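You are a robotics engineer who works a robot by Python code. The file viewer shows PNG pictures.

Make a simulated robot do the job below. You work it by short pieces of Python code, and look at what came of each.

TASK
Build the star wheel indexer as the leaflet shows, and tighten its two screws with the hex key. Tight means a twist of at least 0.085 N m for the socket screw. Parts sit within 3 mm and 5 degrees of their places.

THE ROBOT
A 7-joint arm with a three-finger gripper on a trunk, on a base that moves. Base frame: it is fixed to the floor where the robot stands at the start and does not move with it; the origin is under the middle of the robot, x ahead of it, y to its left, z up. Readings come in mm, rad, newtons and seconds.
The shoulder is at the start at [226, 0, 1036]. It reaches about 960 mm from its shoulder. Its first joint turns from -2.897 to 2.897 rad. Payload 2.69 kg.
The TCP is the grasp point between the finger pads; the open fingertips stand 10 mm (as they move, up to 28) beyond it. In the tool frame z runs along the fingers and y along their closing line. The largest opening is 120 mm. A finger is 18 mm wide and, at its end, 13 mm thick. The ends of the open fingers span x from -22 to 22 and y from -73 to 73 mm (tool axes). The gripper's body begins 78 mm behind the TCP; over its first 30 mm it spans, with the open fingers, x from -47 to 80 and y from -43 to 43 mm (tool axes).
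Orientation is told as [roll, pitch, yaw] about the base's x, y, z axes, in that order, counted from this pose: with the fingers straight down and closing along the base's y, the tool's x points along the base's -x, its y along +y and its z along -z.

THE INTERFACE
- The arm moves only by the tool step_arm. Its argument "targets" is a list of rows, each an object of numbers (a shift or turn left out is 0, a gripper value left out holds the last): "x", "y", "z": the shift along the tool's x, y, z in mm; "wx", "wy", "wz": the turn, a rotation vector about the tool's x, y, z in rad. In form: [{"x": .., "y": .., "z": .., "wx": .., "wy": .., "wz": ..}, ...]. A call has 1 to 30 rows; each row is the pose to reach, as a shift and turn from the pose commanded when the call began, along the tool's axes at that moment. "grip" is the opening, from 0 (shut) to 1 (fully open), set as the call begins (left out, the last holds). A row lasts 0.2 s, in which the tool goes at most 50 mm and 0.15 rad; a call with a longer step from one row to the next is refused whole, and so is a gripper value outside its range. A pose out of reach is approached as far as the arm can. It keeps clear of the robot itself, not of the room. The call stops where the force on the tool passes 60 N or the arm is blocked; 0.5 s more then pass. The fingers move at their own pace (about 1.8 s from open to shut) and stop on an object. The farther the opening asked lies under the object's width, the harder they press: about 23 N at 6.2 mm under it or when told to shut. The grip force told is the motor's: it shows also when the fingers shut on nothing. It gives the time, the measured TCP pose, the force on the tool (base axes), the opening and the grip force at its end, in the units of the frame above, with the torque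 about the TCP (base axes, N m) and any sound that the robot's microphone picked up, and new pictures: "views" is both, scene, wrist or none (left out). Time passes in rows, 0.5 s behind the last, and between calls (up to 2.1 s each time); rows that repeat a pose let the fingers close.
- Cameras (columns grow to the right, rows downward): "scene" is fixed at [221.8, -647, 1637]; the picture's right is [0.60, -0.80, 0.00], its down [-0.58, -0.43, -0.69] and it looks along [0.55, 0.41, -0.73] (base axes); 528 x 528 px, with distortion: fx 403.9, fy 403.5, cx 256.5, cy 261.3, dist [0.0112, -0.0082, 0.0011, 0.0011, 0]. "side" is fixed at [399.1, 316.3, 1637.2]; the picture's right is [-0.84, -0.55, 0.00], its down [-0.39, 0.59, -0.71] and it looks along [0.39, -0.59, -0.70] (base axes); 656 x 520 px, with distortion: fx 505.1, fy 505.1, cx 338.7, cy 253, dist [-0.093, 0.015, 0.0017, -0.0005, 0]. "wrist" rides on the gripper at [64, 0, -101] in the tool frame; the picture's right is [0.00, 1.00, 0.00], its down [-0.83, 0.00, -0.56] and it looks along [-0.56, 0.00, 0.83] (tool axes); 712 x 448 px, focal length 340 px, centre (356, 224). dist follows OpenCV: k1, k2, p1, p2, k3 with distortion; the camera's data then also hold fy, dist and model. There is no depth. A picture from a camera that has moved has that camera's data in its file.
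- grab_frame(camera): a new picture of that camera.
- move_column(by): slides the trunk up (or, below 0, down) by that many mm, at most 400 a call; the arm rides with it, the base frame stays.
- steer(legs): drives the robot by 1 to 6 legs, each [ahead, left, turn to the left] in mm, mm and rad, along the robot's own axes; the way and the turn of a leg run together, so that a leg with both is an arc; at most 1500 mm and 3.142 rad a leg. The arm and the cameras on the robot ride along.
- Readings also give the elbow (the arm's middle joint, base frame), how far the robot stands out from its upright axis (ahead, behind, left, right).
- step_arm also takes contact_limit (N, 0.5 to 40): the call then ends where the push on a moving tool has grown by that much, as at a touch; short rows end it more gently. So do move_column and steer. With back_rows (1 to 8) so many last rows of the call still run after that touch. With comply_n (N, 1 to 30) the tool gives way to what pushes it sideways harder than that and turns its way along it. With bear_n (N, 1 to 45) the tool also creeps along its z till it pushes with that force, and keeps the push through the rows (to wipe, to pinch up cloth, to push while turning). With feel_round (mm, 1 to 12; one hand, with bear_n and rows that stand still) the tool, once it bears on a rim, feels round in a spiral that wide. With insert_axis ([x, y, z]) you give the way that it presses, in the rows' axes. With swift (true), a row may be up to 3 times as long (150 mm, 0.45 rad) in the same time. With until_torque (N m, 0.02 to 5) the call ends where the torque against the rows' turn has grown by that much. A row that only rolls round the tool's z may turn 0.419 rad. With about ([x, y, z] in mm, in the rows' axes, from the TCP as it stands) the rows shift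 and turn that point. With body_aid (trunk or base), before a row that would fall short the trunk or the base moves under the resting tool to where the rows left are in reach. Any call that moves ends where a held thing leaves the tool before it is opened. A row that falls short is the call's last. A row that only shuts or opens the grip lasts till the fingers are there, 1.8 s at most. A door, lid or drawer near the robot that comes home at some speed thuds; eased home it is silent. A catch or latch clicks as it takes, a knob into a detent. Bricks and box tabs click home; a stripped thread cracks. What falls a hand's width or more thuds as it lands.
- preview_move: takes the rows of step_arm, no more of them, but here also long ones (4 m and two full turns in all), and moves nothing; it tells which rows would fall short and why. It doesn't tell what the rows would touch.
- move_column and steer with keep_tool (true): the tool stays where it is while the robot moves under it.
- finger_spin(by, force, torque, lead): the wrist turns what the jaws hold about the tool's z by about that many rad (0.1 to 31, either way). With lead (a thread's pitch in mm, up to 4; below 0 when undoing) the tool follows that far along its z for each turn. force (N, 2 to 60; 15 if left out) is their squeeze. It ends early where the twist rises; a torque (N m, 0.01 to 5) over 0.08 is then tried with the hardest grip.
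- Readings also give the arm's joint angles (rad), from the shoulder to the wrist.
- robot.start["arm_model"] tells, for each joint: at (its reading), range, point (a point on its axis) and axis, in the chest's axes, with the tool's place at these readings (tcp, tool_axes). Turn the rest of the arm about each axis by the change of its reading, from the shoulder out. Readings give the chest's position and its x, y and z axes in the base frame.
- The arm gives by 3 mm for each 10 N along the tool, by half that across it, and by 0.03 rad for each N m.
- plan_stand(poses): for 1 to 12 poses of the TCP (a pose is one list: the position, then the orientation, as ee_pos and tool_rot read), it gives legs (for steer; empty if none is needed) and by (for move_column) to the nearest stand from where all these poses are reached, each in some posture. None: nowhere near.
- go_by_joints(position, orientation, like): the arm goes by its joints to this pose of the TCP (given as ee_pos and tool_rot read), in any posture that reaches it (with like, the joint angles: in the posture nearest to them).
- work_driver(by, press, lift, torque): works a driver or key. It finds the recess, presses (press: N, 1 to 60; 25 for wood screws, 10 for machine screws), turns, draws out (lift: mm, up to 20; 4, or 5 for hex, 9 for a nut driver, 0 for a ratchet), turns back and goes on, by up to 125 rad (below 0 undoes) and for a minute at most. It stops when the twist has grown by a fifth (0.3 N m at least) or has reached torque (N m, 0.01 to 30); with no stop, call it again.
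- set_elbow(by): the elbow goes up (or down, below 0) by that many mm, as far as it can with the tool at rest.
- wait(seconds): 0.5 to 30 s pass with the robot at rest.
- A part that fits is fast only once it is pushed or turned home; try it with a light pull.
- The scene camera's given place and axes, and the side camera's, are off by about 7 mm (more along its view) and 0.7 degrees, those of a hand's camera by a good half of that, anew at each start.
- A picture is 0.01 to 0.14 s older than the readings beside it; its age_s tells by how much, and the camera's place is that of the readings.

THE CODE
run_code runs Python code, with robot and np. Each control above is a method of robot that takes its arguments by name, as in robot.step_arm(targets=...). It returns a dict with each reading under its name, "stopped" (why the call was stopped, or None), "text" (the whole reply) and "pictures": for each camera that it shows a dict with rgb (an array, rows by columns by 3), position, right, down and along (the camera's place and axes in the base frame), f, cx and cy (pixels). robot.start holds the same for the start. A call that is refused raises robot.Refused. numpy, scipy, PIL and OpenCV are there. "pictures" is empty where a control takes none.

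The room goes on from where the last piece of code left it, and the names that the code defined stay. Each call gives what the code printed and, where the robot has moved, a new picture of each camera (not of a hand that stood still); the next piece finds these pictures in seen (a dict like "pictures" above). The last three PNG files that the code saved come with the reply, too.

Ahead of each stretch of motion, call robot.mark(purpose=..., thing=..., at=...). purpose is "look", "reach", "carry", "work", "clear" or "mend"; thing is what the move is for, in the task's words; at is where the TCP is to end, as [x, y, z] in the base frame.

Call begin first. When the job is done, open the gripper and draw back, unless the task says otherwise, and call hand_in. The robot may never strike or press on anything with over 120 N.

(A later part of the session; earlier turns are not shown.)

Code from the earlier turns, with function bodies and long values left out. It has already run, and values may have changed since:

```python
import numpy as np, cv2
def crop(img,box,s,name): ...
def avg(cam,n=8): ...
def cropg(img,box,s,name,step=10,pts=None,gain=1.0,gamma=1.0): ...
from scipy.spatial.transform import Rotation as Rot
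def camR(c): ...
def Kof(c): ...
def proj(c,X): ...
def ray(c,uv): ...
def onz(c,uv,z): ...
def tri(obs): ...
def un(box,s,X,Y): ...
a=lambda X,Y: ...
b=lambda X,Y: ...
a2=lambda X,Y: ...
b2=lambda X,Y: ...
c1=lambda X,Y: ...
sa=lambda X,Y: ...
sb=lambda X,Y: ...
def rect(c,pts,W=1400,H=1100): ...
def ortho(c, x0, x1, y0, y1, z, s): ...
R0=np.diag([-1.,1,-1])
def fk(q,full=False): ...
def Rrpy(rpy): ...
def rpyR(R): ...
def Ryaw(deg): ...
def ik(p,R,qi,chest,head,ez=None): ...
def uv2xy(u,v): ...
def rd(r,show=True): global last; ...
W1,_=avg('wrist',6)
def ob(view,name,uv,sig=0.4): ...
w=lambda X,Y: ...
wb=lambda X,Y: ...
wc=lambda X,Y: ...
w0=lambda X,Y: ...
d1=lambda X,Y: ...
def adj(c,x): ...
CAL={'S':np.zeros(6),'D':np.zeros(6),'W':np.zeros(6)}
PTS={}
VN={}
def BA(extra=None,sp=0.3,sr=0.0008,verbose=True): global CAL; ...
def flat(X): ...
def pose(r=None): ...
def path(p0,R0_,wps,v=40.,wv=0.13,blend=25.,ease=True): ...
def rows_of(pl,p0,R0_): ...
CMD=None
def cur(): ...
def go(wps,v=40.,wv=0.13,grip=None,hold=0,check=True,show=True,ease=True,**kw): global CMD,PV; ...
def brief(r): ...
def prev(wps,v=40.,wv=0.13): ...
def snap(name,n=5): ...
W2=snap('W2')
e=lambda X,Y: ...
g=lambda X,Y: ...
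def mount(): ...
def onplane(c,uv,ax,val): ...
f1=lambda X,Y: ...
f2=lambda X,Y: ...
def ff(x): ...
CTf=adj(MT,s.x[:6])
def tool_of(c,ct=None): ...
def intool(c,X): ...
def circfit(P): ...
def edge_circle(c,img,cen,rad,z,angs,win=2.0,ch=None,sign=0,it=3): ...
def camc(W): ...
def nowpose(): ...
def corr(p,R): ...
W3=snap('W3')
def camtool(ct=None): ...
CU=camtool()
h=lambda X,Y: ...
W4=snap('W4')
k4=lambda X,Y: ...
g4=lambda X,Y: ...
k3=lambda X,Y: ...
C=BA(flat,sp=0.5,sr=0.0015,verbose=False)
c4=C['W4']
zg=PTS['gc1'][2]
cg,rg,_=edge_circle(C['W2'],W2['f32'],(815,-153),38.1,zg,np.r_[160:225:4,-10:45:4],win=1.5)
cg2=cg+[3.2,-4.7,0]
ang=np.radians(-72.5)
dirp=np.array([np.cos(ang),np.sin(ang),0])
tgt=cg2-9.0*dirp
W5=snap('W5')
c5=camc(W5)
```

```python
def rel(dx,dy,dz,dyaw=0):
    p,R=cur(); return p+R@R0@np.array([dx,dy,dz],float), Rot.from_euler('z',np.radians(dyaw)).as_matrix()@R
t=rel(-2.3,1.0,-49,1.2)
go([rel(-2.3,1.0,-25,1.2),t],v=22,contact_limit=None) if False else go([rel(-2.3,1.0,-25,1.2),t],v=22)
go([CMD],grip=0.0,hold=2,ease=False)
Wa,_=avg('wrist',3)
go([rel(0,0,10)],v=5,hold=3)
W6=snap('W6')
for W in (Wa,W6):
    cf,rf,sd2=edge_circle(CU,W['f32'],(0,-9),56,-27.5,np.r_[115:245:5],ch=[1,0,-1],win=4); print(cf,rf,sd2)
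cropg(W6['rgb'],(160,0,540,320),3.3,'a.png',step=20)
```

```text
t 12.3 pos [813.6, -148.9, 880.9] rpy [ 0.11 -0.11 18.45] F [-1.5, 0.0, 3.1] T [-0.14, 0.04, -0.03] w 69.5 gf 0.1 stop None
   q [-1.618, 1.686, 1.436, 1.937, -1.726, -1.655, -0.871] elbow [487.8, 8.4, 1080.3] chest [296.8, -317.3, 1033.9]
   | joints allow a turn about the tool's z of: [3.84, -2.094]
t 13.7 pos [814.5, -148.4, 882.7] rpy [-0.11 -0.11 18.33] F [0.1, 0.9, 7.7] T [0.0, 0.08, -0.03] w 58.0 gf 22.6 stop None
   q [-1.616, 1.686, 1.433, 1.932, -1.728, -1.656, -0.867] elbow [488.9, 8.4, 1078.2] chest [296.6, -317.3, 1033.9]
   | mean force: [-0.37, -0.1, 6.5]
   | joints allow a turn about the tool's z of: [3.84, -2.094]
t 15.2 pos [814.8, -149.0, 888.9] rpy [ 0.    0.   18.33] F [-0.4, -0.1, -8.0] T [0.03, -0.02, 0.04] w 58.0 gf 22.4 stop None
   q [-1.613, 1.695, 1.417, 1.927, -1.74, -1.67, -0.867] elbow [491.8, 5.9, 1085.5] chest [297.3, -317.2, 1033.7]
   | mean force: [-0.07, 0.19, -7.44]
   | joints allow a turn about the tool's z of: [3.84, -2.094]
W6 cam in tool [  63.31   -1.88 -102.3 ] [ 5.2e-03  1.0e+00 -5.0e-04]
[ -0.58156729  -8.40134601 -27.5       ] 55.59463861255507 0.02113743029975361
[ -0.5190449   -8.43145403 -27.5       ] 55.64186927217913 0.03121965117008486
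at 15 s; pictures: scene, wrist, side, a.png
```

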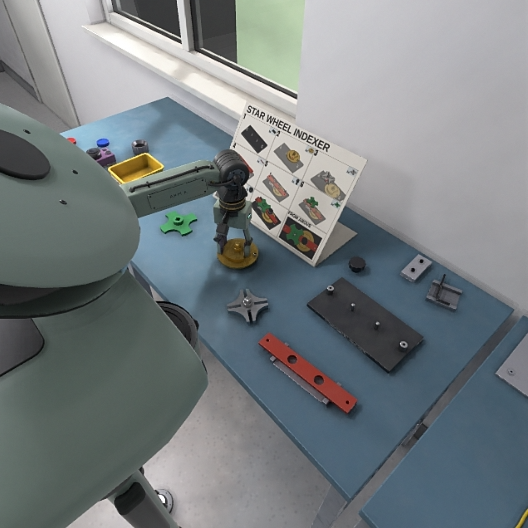

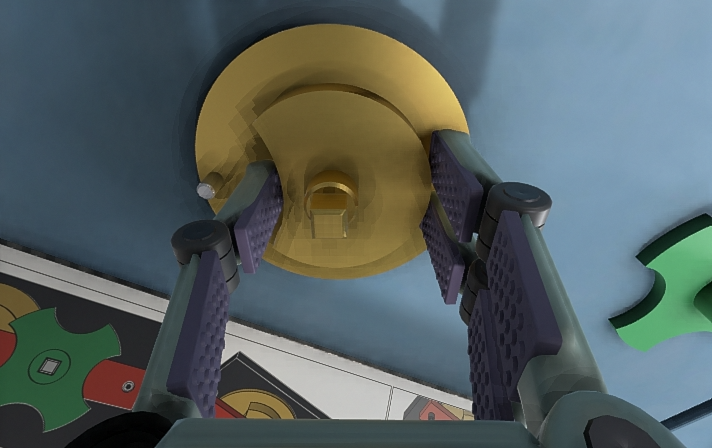

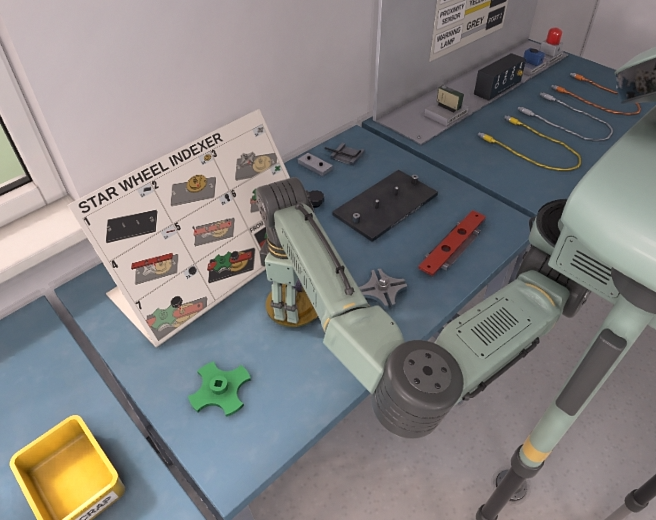

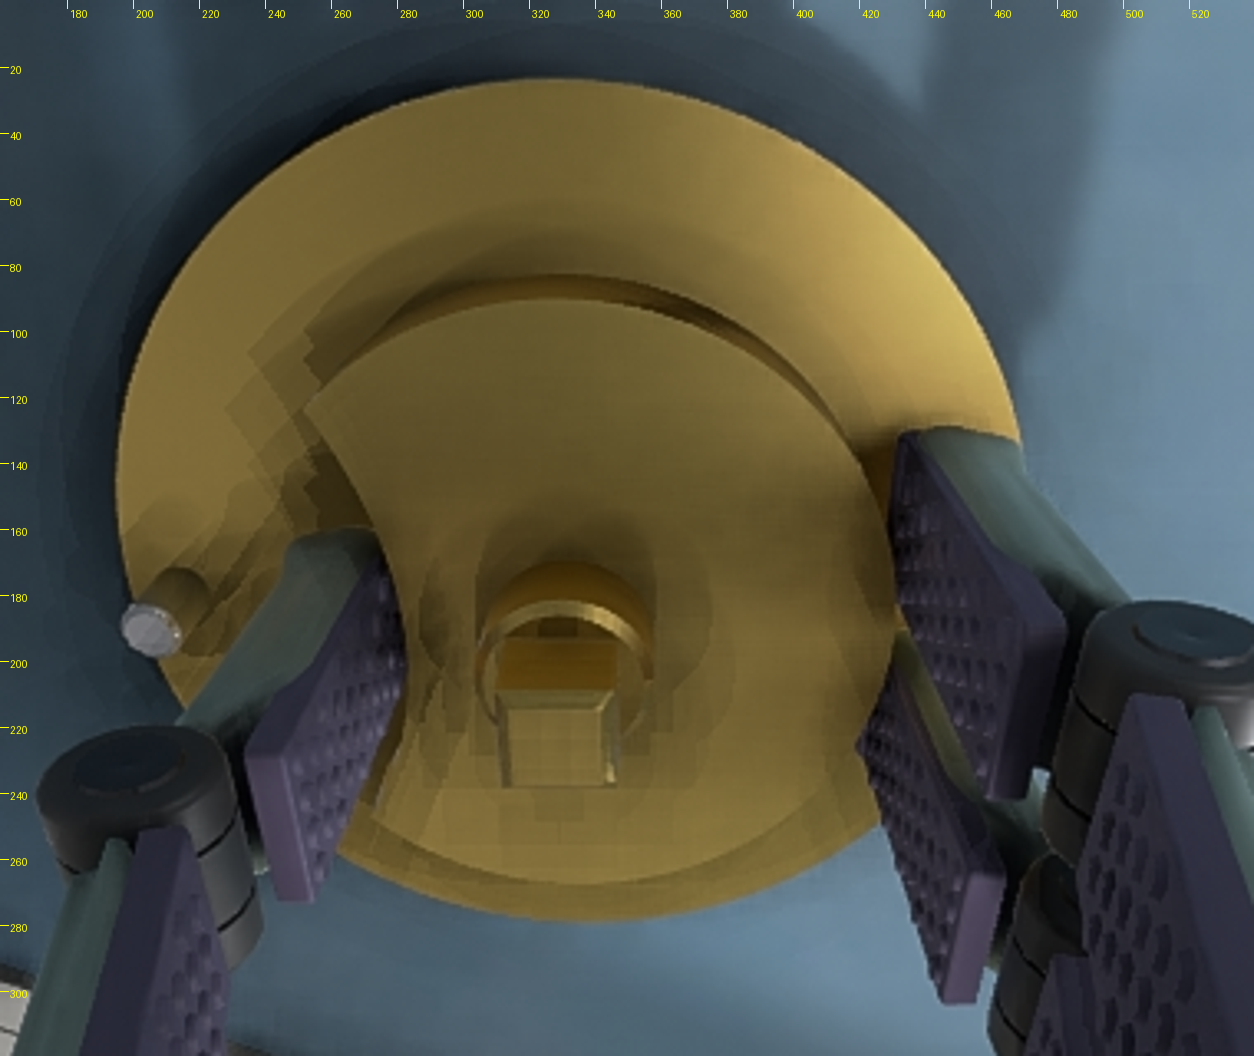

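```python
h6=lambda X,Y: un((160,0),3.3,X,Y)
pin=onz(CU,h6(152,630),-18); print(pin, np.degrees(np.arctan2(pin[0]+0.5,-(pin[1]+8.4))))
def Rz(deg): return Rot.from_euler('z',np.radians(deg)).as_matrix()
yaw=-12.3; tp=PTS['pinR']-Rz(yaw)@np.array([-0.5,-8.4,0]); tp[2]=930; print(tp)
robot.mark(purpose='carry',thing='gold driver wheel',at=[float(tp[0]),float(tp[1]),892])
p0,Ra=CMD
go([(p0+[0,-8,22],Ra),((815,-230,932),Ryaw(12.5)),(tp,Ryaw(yaw))],v=24)
W7=snap('W7'); cropg(W7['rgb'],(0,0,712,448),2,'a.png',step=50,gamma=0.8)
cf,rf,sd2=edge_circle(CU,W7['f32'],(0,-9),56,-27.5,np.r_[115:245:5],ch=[1,0,-1],win=4); print(cf,rf,sd2)
```

```text
[ -0.1815841  -57.86618119 -18.        ] 0.36881026577441395
[ 815.6497406  -557.93728229  930.        ]
t 19.7 pos [815.2, -559.8, 928.1] rpy [  0.34  -0.06 -12.61] F [-0.1, 0.5, -8.1] T [0.06, -0.02, -0.01] w 58.0 gf 22.6 stop None
   q [-0.682, 1.833, 1.436, 1.843, -1.855, -1.628, -1.182] elbow [719.2, -214.4, 1133.1] chest [297.6, -317.8, 1035.4]
   | joints allow a turn about the tool's z of: [4.189, -1.92]
W7 cam in tool [  63.36   -1.09 -100.77] [0.0056 1.     0.0013]
[ -0.59781748  -8.38808625 -27.5       ] 55.54852380275735 0.021582877109119714
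at 20 s; pictures: scene, wrist, side, a.png
```

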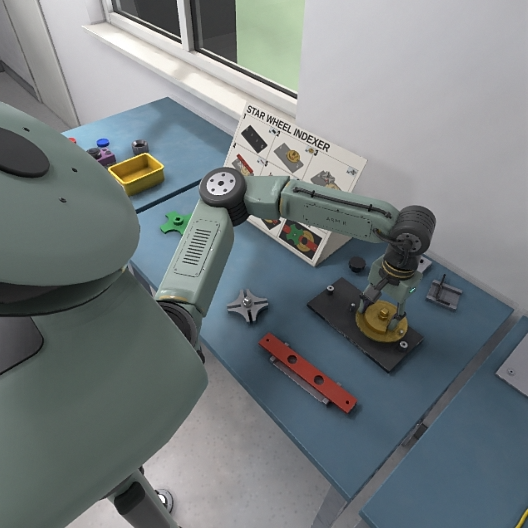

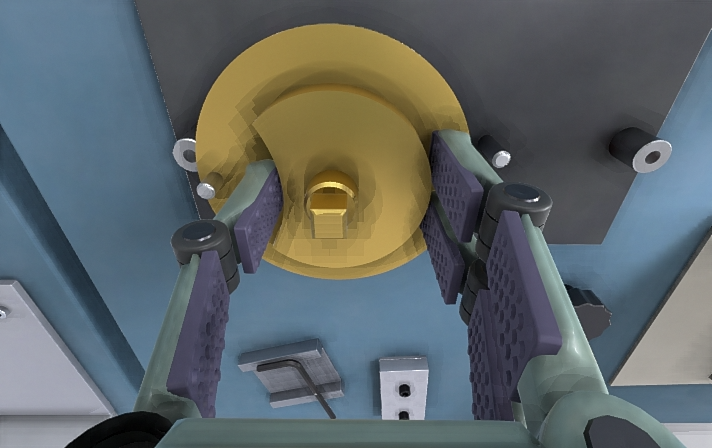

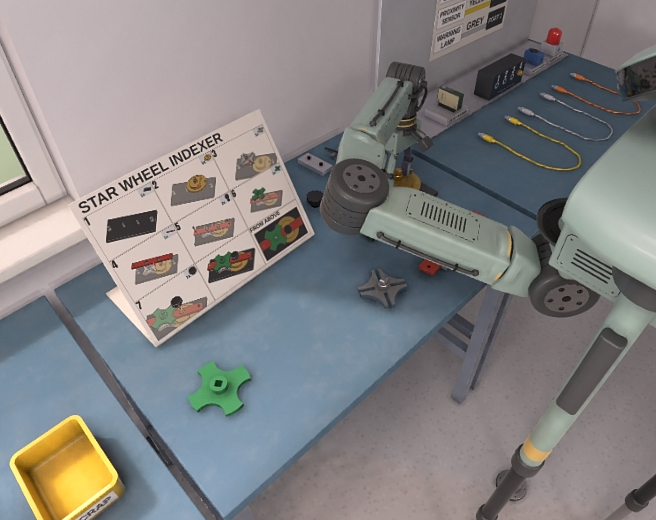

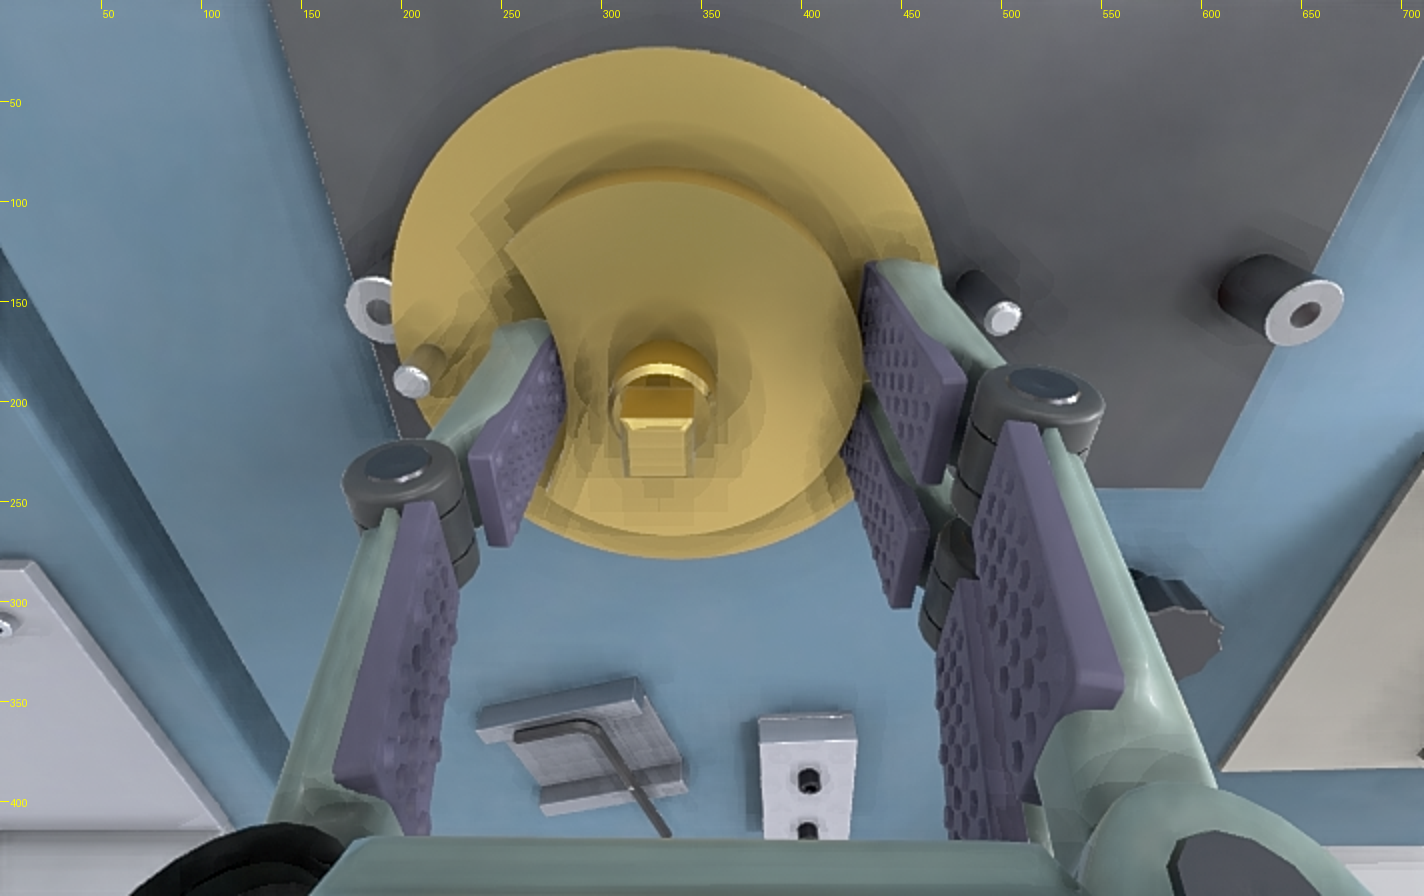

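```python
cropg(W7['rgb'],(470,115,690,260),6,'a.png')
cropg(W7['rgb'],(160,125,230,205),10,'b.png')
cropg(W7['rgb'],(225,325,445,425),6.5,'c.png',gamma=0.8)
```

```text
at 20 s; pictures: a.png, b.png, c.png
```

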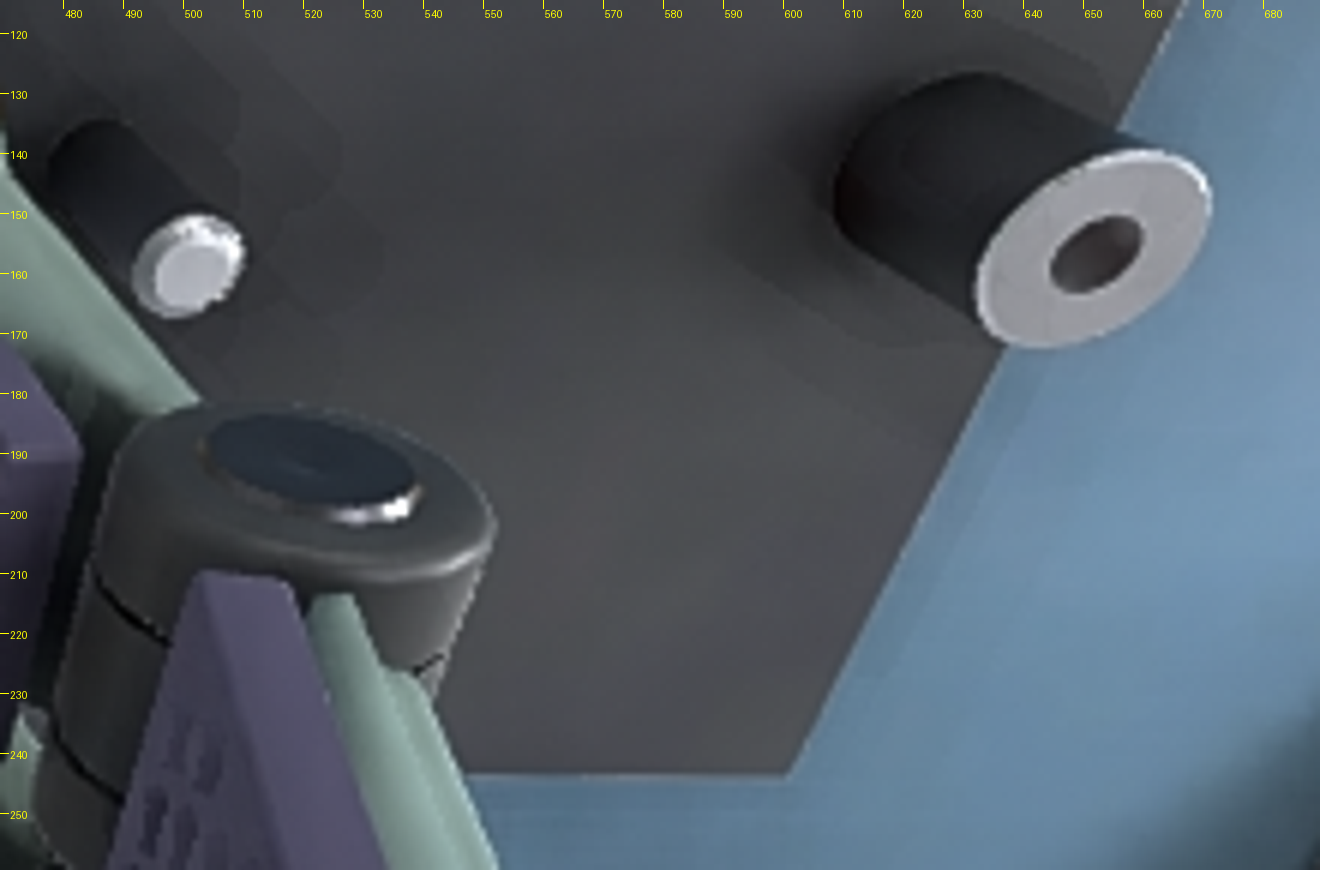

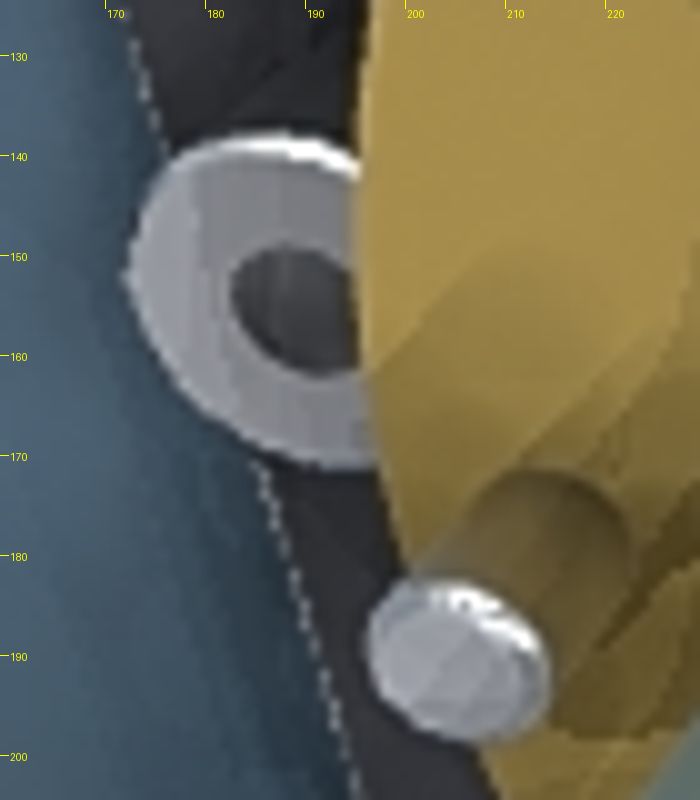

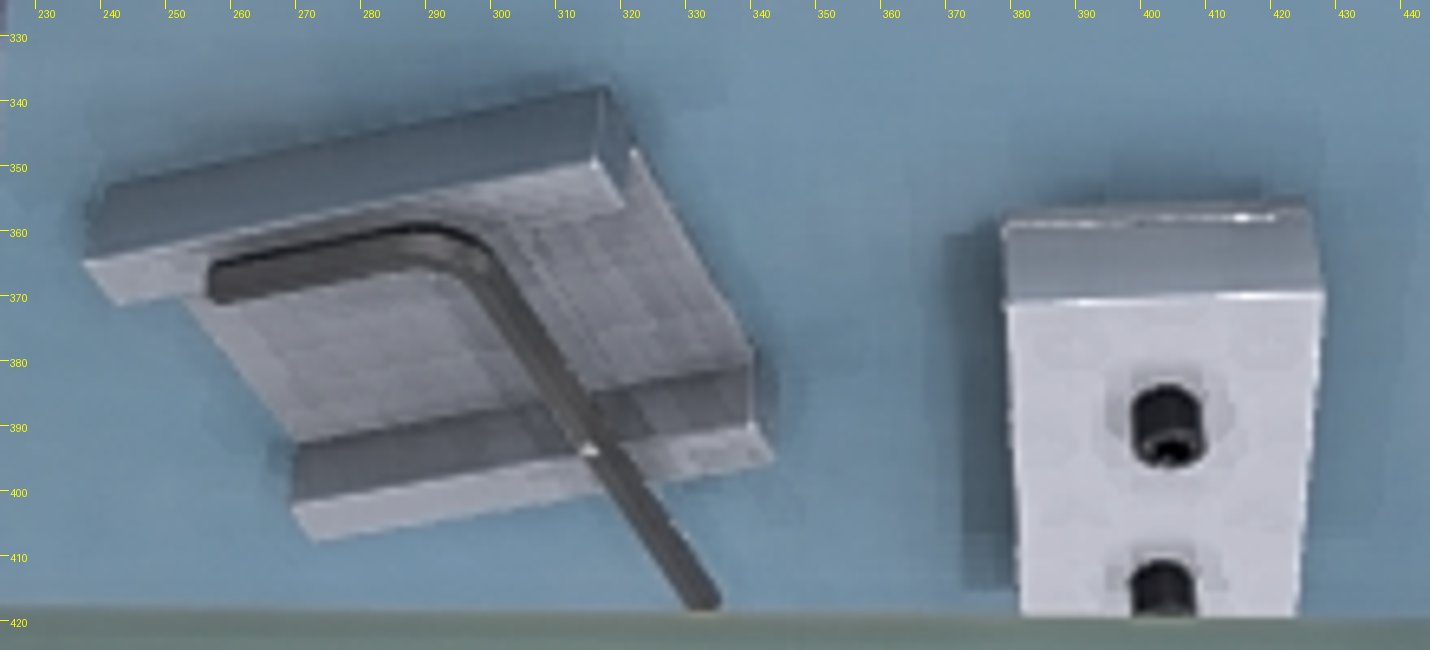

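```python
a7=lambda X,Y: un((470,115),6,X,Y); b7=lambda X,Y: un((160,125),10,X,Y); c7=lambda X,Y: un((225,325),6.5,X,Y)
for k,p in {'pinL':a7(192,271),'postL':a7(1096,254),'plFL':a7(789,774),'postR':b7(305,312),'blk3':c7(1007,305),'blk4':c7(1323,296)}.items(): ob('W7',k,p,0.3)
ob('W7','scrN',c7(1171,446),1.0); ob('W7','keyShort',c7(213,283),0.7)
def flat2(X):
    r=flat(X); d=X['postR']-X['postL']
    r+=list((X['pinL'][:2]+X['pinR'][:2]-X['postL'][:2]-X['postR'][:2])/0.1); dd=X['pinR']-X['pinL']; r.append((d[0]*dd[1]-d[1]*dd[0])/np.linalg.norm(d)/0.1)
    return r
C=BA(flat2,sp=0.6,sr=0.0015,verbose=False); print(CAL['W'][:3].round(2),np.degrees(CAL['W'][3:]).round(2),{v:VN[v][:3].round(2) for v in VN})
for n in ('postL','pinL','pinR','postR','plFL'): print(n,PTS[n].round(2),(R0@intool(C['W7'],PTS[n])).round(2))
print(np.linalg.norm(PTS['pinL']-PTS['pinR']),np.linalg.norm(PTS['postL']-PTS['postR']),np.linalg.norm(PTS['brL']-PTS['brR']),np.linalg.norm(PTS['brHL']-PTS['brHR']))
print(tool_of(C['W7'])[0],np.degrees(rpyR(tool_of(C['W7'])[1])),CMD[0])
print(edge_circle(C['W7'],W7['f32'],PTS['postL'],3,PTS['postL'][2],np.r_[0:360:10],win=1.0))
print(edge_circle(C['W7'],W7['f32'],PTS['pinL'],4,PTS['pinL'][2]-1,np.r_[0:360:10],win=1.0))
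print(edge_circle(C['W7'],W7['f32'],PTS['scrN'],4.2,PTS['scrN'][2],np.r_[-110:90:10],win=1.5))
```

```text
[ 1.61 -0.05  2.16] [0.24 0.08 0.21] {'W0': array([ 0.09,  0.18, -0.01]), 'W1': array([-0.18, -0.44,  0.31]), 'W2': array([-0.3 , -0.28, -0.29]), 'W3': array([ 0.,  0., -0.]), 'W4': array([ 0.81,  0.49, -0.21]), 'W5': array([ 0., -0., -0.]), 'W6': array([ 0., -0.,  0.]), 'W7': array([-0.23,  0.05,  0.25])}
postL [ 842.92 -427.54  881.81] [ -3.83 135.4  -46.94]
pinL [ 828.02 -495.74  885.04] [ -3.41  65.61 -43.41]
pinR [ 812.94 -564.63  885.04] [ -3.03  -4.92 -43.12]
postR [ 798.02 -632.84  881.82] [ -2.65 -74.75 -46.05]
plFL [ 909.21 -426.75  861.93] [ 60.63 150.61 -67.05]
70.52532528706112 210.15374101352182 210.5494210879539 70.19731435345189
[ 816.82739312 -560.65376918  928.18684129] [  0.24238725  -0.14466861 -12.65743534] [ 815.6497406  -557.93728229  930.        ]
(array([ 842.9188878 , -427.54301984,  881.80945539]), np.float64(3.1327174936932733), np.float64(0.07611555763453831))
(array([ 828.18358761, -495.76475072,  884.04458594]), np.float64(4.042346872392908), np.float64(0.09362493481268942))
(array([1038.55654913, -565.28235949,  868.15589081]), np.float64(5.004765838471442), np.float64(0.2026655879333415))
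at 20 s; pictures: none, as the robot has not moved
```

```python
def find_disc(W,ct,guess,rad,z,angs=np.r_[0:360:10],win=2.0,**kw):
    c,r_,sd=edge_circle(ct,W['f32'],guess,rad,z,angs,win=win,**kw); return c,r_,sd
t1=rel(-2.6,3.5,-8)
go([t1],v=8)
W8=snap('W8',3)
a_=find_disc(W8,CU,(-1.2,131.9),3.1,-39.0,win=1.6); b_=find_disc(W8,CU,(-0.8,62.1),4.0,-36.4,win=1.6); print(a_,b_)
print('pinR',b_[0][:2]+(b_[0]-a_[0])[:2]*70.4/np.linalg.norm((b_[0]-a_[0])[:2]),np.linalg.norm((b_[0]-a_[0])[:2]))
print(edge_circle(CU,W8['f32'],(0,-9),56,-28,np.r_[115:245:5],ch=[1,0,-1],win=4))
```

```text
t 20.7 pos [814.9, -553.9, 920.1] rpy [  0.34  -0.17 -12.55] F [0.5, -0.8, -7.2] T [0.04, 0.01, -0.01] w 58.0 gf 22.5 stop None
   q [-0.7, 1.82, 1.443, 1.864, -1.841, -1.621, -1.182] elbow [720.5, -206.8, 1128.4] chest [297.7, -317.8, 1035.4]
   | joints allow a turn about the tool's z of: [4.189, -1.92]
W8 cam in tool [  64.64   -1.25 -101.3 ] [0.0049 1.     0.0013]
(array([ -1.8164831 , 129.97895197, -39.        ]), np.float64(3.0909051833300834), np.float64(0.08591651332951324)) (array([ -0.38002484,  60.07687407, -36.4       ]), np.float64(4.589875768834128), np.float64(0.8703588503054214))
pinR [  1.06636014 -10.30826619] 69.91683564385806
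(array([ -0.3597286 ,  -8.42295797, -28.        ]), np.float64(55.768595040038925), np.float64(0.023198186560113958))
at 21 s; pictures: scene, wrist, side
```

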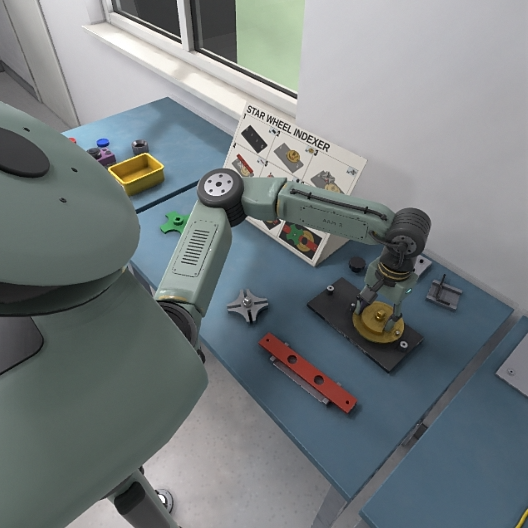

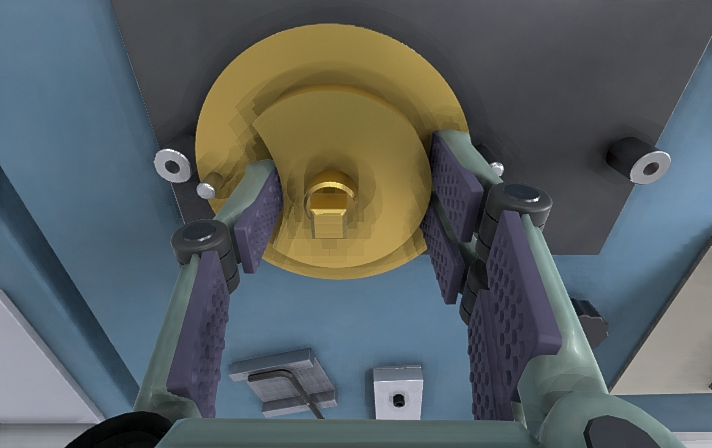

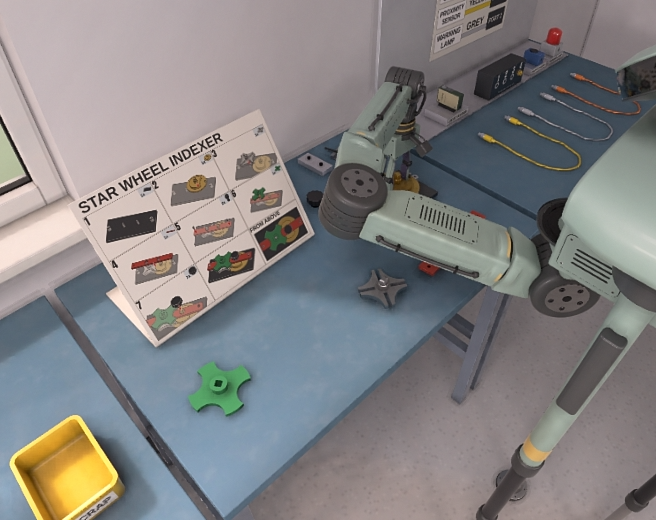

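```python
def posts(W,gL,gR,z,rad=3.1,tilt=0.0):
    for k in range(2):
        a_=find_disc(W,CU,gL,rad,z-tilt/2,win=1.4)[0]; b_=find_disc(W,CU,gR,rad,z+tilt/2,win=1.4)[0]
        uvL=proj(CU,a_)[0]; uvR=proj(CU,b_)[0]; d=np.linalg.norm(a_-b_)
        z=CU['position'][2]-(CU['position'][2]-z)*210.2/d
        gL=onz(CU,uvL,z-tilt/2); gR=onz(CU,uvR,z+tilt/2)
    return gL,gR
L,Rr=posts(W8,(-1.8,130),onz(CU,(172.3,167),-38.5),-38.6,tilt=0.9); print(L,Rr)
print('pinR',Rr+(L-Rr)*(69.85/210.2))
```

```text
[ -1.71115103 130.20749953 -39.24316485] [ -0.76285529 -79.98843436 -38.34316485]
pinR [ -1.0779764  -10.13978554 -38.64223716]
at 21 s; pictures: none, as the robot has not moved
```

```python
go([rel(-0.6,-1.4,-1.5),rel(-0.6,-1.4,-33)],v=4,contact_limit=6)
W9=snap('W9',3)
print(edge_circle(CU,W9['f32'],(0,-9),56,-28,np.r_[115:245:5],ch=[1,0,-1],win=4))
```

```text
t 23.2 pos [813.2, -555.4, 895.8] rpy [  0.34  -0.06 -12.55] F [-0.3, 0.1, -6.8] T [0.04, -0.03, -0.02] w 58.0 gf 22.7 stop stopped in row 10: the force on the tool changed by as much as was asked; the commanded pose now lies on the row's line, as far along as the tool got
   q [-0.698, 1.792, 1.48, 1.885, -1.805, -1.592, -1.194] elbow [720.9, -206.5, 1117.9] chest [297.6, -317.8, 1035.0]
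   | joints allow a turn about the tool's z of: [4.189, -1.92]
   | stopped in row 10: the force on the tool changed by as much as was asked; the commanded pose now lies on the row's line, as far along as the tool got
W9 cam in tool [  64.86   -0.74 -100.77] [0.0049 1.     0.0015]
(array([ -0.42808342,  -8.42533655, -28.        ]), np.float64(55.733022801916306), np.float64(0.0320626688949476))
at 23 s; pictures: scene, wrist, side
```

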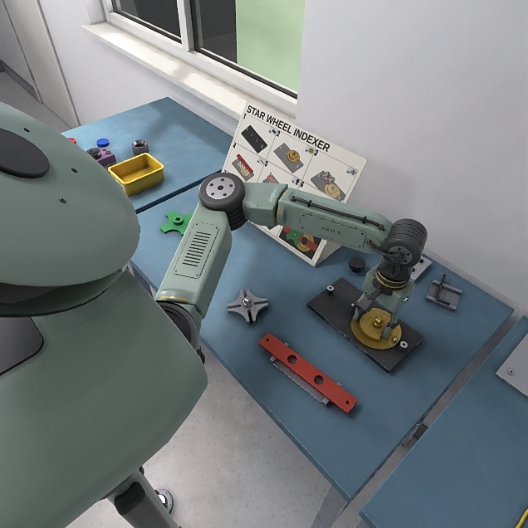

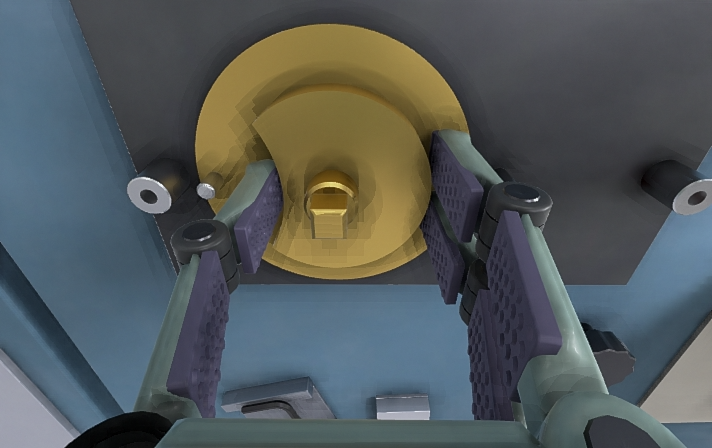

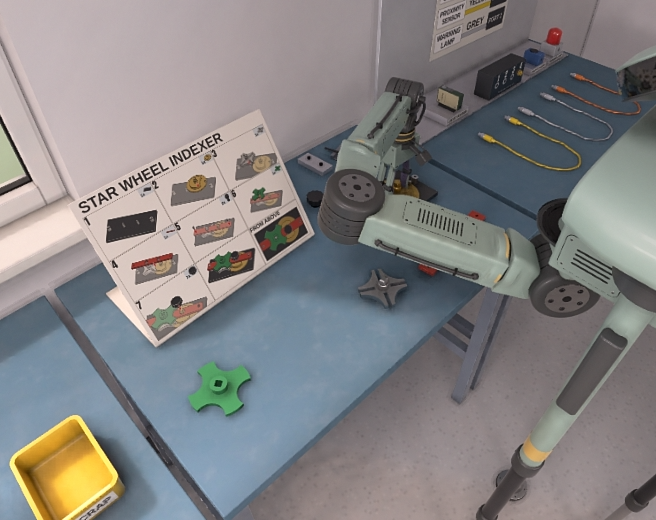

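```python
go([rel(0,0,-6.5)],v=3,hold=2)
W10=snap('W10',3)
print(edge_circle(CU,W10['f32'],(0,-9),56,-28,np.r_[115:245:5],ch=[1,0,-1],win=4))
g_=onz(CU,(148,197),-10); print(find_disc(W10,CU,g_,3.1,-10,win=3))
```

```text
t 24.5 pos [813.4, -555.4, 895.7] rpy [  0.    -0.34 -12.61] F [2.2, -1.9, 8.8] T [0.03, 0.08, 0.0] w 58.0 gf 23.1 stop None
   q [-0.7, 1.785, 1.478, 1.887, -1.799, -1.588, -1.194] elbow [722.6, -207.1, 1118.1] chest [297.9, -316.5, 1036.1]
   | mean force: [1.81, -0.32, 10.31]
   | joints allow a turn about the tool's z of: [4.189, -1.92]
W10 cam in tool [  64.06   -1.34 -100.99] [8.e-03 1.e+00 3.e-04]
(array([ -0.39333069,  -8.43512899, -28.        ]), np.float64(55.7658089373196), np.float64(0.03300701692432833))
(array([ -2.17315503, -75.33697655, -10.        ]), np.float64(2.98964158452775), np.float64(0.06281104650778725))
at 25 s; pictures: scene, wrist, side
```

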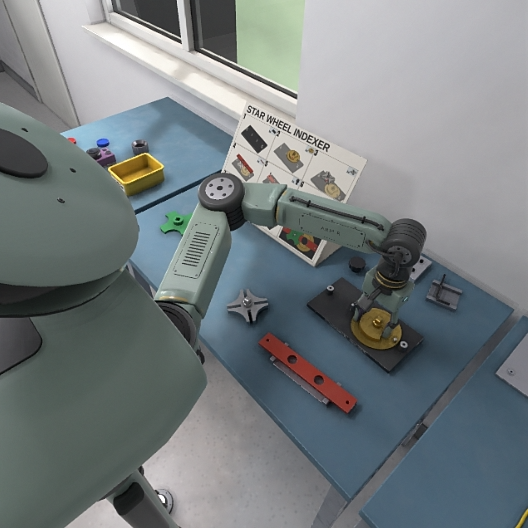

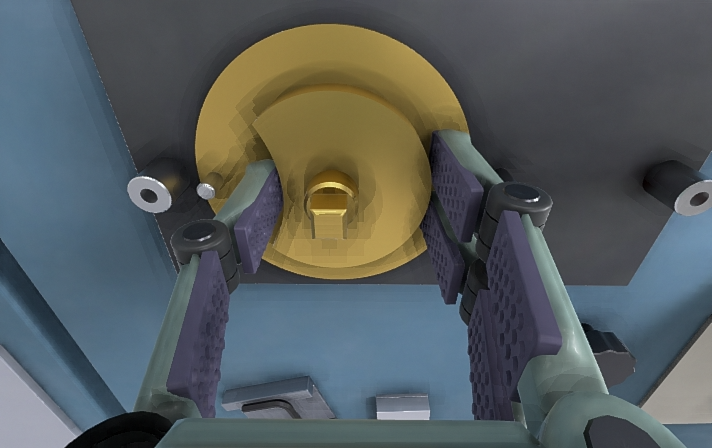

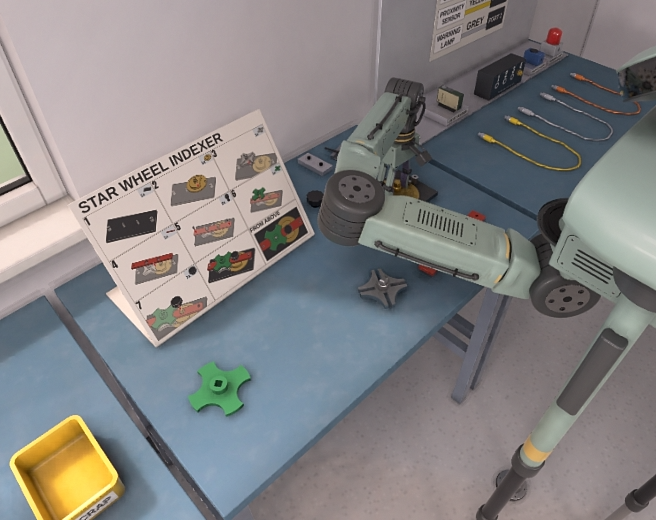

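```python
def drop(c,uvtop,ztop,uvbot):
    X=onz(c,uvtop,ztop); zs=np.arange(0,30,0.05); P=proj(c,X-np.c_[0*zs,0*zs,zs]); d=np.linalg.norm(P-uvbot,axis=1); return zs[d.argmin()].round(2),d.min().round(2)
print('plate thick',drop(C['W4'],k4(657,66),861.9,k4(684,57)),drop(C['W4'],k4(609,748),861.9,k4(632,709)))
print('block',drop(C['W4'],k4(194,1054),PTS['blk4'][2],k4(234,1013)),PTS['blk4'][2])
print('lock disc',drop(C['W4'],g4(457,510),PTS['gc1'][2],g4(398,466)),drop(C['W4'],g4(382,978),PTS['gc1'][2],g4(333,920)),PTS['gc1'][2],PTS['gtop'][2])
print('green',drop(C['W2'],g(612,132),PTS['gA'][2],g(547,96)),PTS['gA'][2],PTS['green'][2])
zf=PTS['gc1'][2]-11.3
cf,rf,_=edge_circle(C['W4'],W4['f32'],(818,-157),56,zf,np.r_[0:360:5],ch=[1,0,-1],win=3); print(cf,rf)
pts=np.vstack([proj(C['W4'],np.c_[cf[0]+rf*np.cos(np.radians(np.r_[180:280:3])),cf[1]+rf*np.sin(np.radians(np.r_[180:280:3])),np.full(34,zf-dz)]) for dz in (0,3,6)])
cropg(W4['rgb'],(495,55,640,200),8,'a.png',pts=pts,gamma=0.7)
cropg(W1['rgb'],(270,0,410,125),8,'b.png',gamma=0.6)
S3,_=avg('scene',4); cropg(S3['rgb'],(340,290,420,370),12,'c.png',gamma=0.7)
```

```text
plate thick (np.float64(9.8), np.float64(0.05)) (np.float64(12.4), np.float64(1.25))
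block (np.float64(13.05), np.float64(0.74)) 862.5637717830149
lock disc (np.float64(11.4), np.float64(0.53)) (np.float64(11.6), np.float64(0.41)) 866.0819284466247 886.7357118337325
green (np.float64(7.9), np.float64(0.41)) 857.4919425390843 870.0392140523339
[ 818.78260784 -157.30827761  854.78192845] 56.14588495604749
at 25 s; pictures: a.png, b.png, c.png
```

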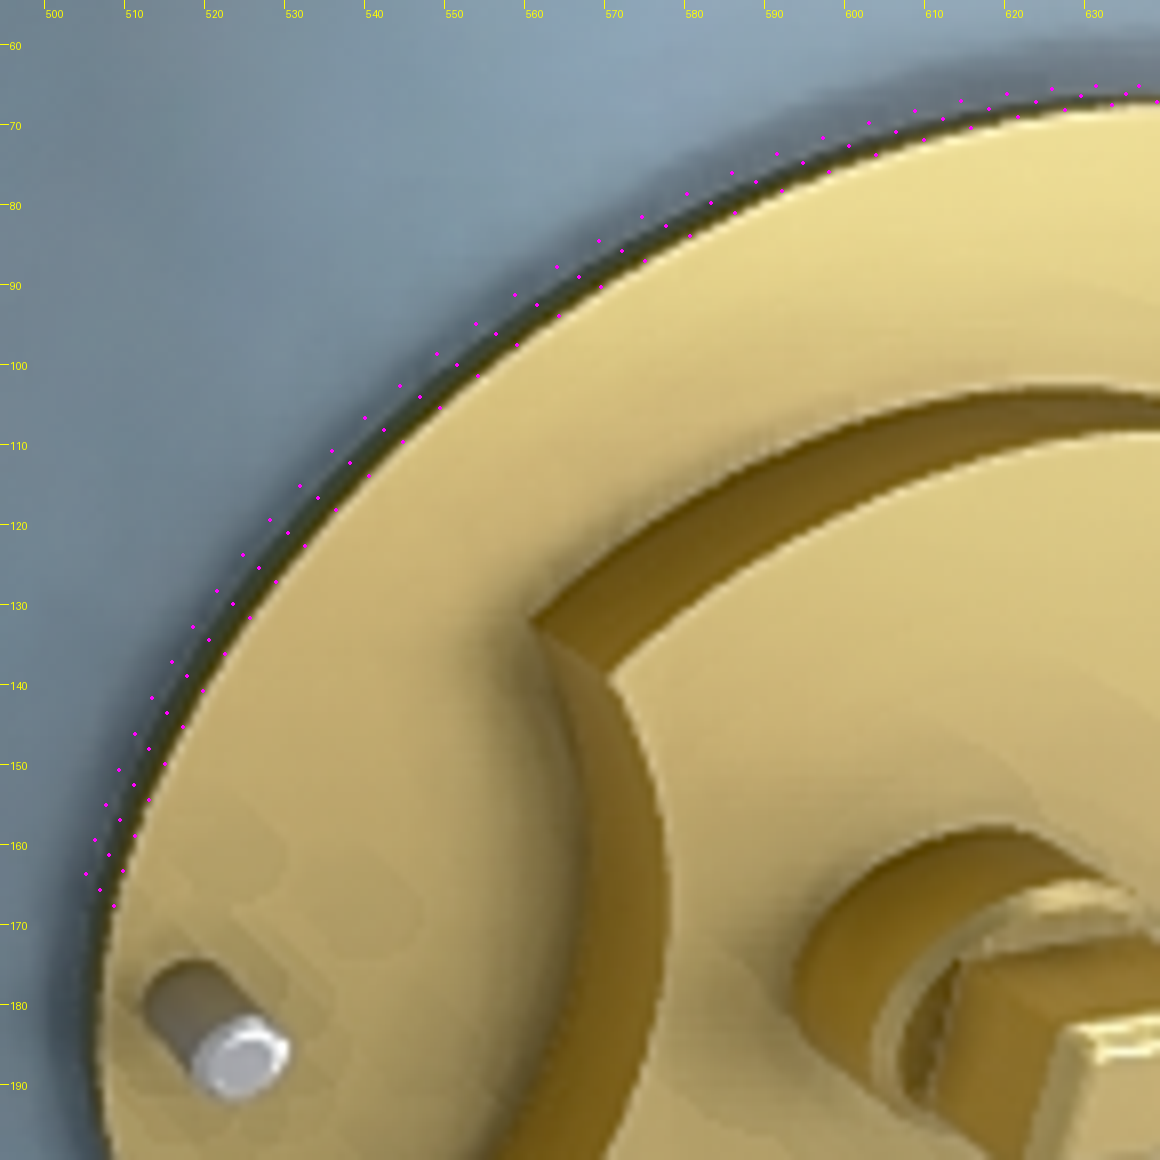

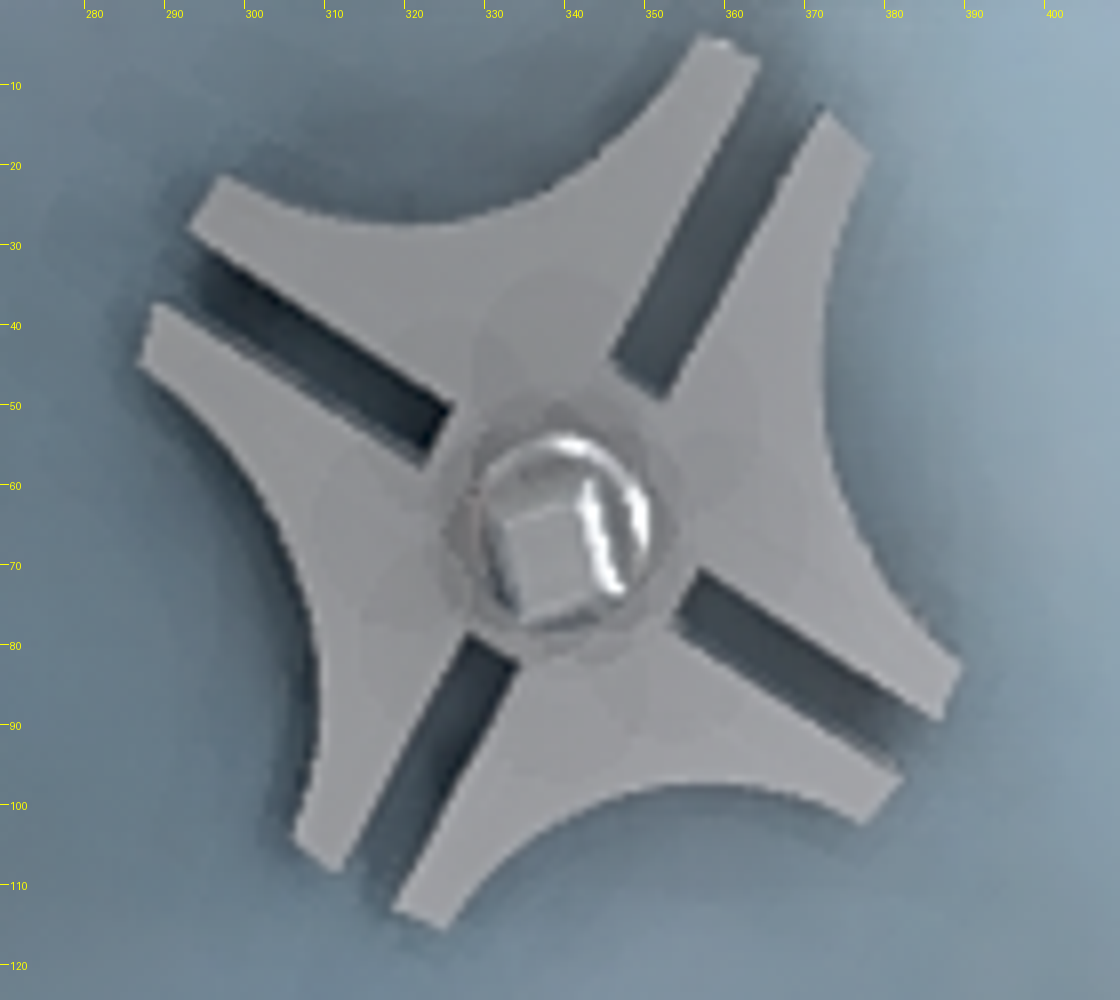

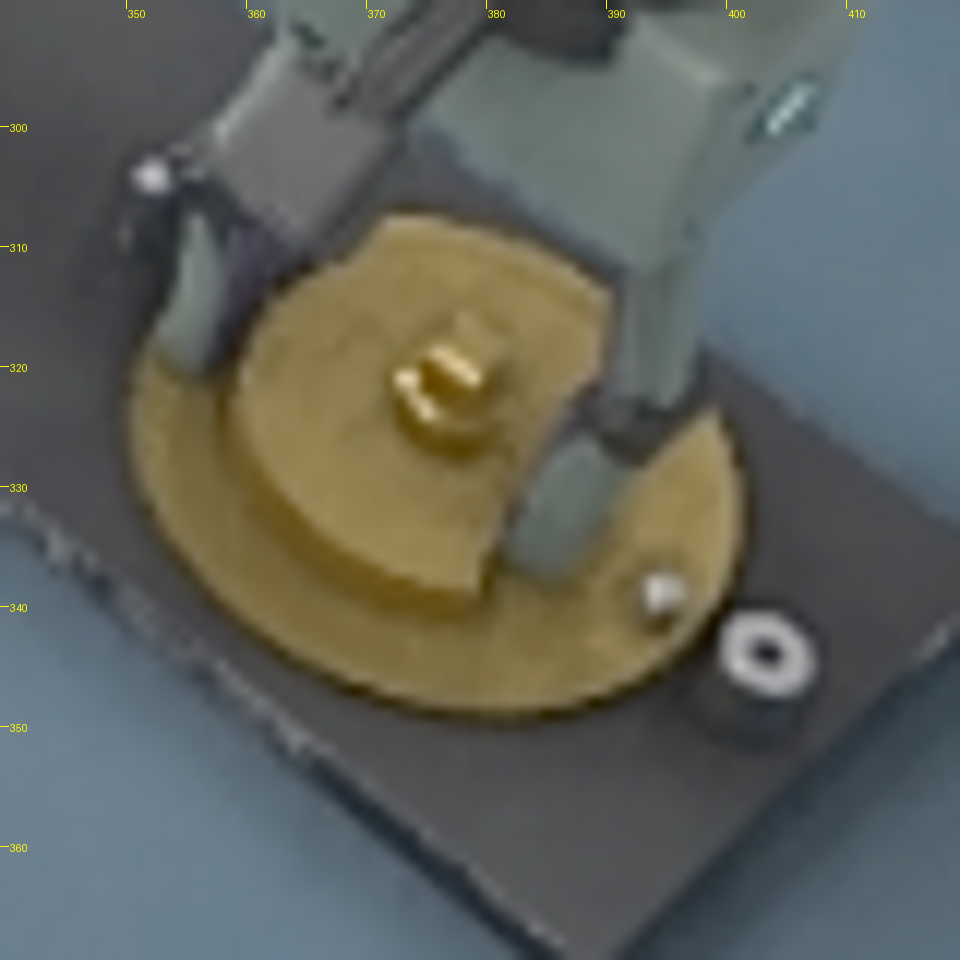

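```python
sb_=lambda X,Y: un((270,0),8,X,Y)
zs=866.0
E=np.array([onz(C['W1'],sb_(*p),zs) for p in ((637,378),(687,595),(494,648),(437,433))]); cs=E.mean(0); print(cs,np.linalg.norm(E-cs,axis=1))
tips=np.array([(onz(C['W1'],sb_(*p),zs)+onz(C['W1'],sb_(*q),zs))/2 for p,q in (((762,60),(824,107)),((942,720),(904,775)),((396,906),(338,876)),((155,301),(187,228)))])
print(tips.mean(0),np.linalg.norm(tips-cs,axis=1)); angs=np.degrees(np.arctan2(*(tips-tips.mean(0))[:,1::-1].T)); print(angs, (angs%90).mean())
# height of star face from scene view
Es=[c1(*p) for p in ((727,845),(763,775),(833,826),(792,882))]
print(onz(C['S'],np.mean([c1(727,845),c1(833,826)],0),866), tri([(C['W1'],proj(C['W1'],cs)[0]),(C['S'],np.mean([c1(727,845),c1(833,826)],0))]), PTS['stop'])
for yw in (-87,):
    for z in (950,885):
        print(ik((694,-288,z),Ryaw(yw),np.array(last['joint angles']),np.array(last['chest position']),-0.214))
p0,Ra=cur()
prev([(p0+[0,0,55],Ra),((694,-288,945),Ryaw(-87))],v=40,wv=0.14)
```

```text
[ 692.23004224 -287.32772109  866.        ] [16.49216684 16.43927271 16.61641074 16.48103152]
[ 692.40583498 -287.3578878   866.        ] [49.04053284 49.40020116 49.41834747 49.26221595]
[ 137.12285262   47.44547848  -42.81206117 -132.64655864] 47.277427821650804
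[ 692.28452564 -287.37379293  866.        ] (array([ 692.25832162, -287.35104877,  865.99380581]), [array([-0.,  0.]), array([-0.,  0.])]) [ 693.35441207 -287.28679906  886.25790517]
(array([-1.4643667 ,  1.4823761 ,  1.02845359,  2.36694329, -1.91481871,
       -2.00713   ,  0.34938492]), np.float64(2.5028170749280886e-05), array([ 537.84277108,   -5.36347032, 1022.48588254]))
(array([-1.56264292,  1.50085065,  1.25320635,  2.43912869, -1.77129425,
       -1.82813467,  0.41307246]), np.float64(2.800392687419577e-05), array([ 507.68627793,    5.95768786, 1021.96845971]))
13 rows: every row is in reach
at 25 s; pictures: scene, wrist, side
```

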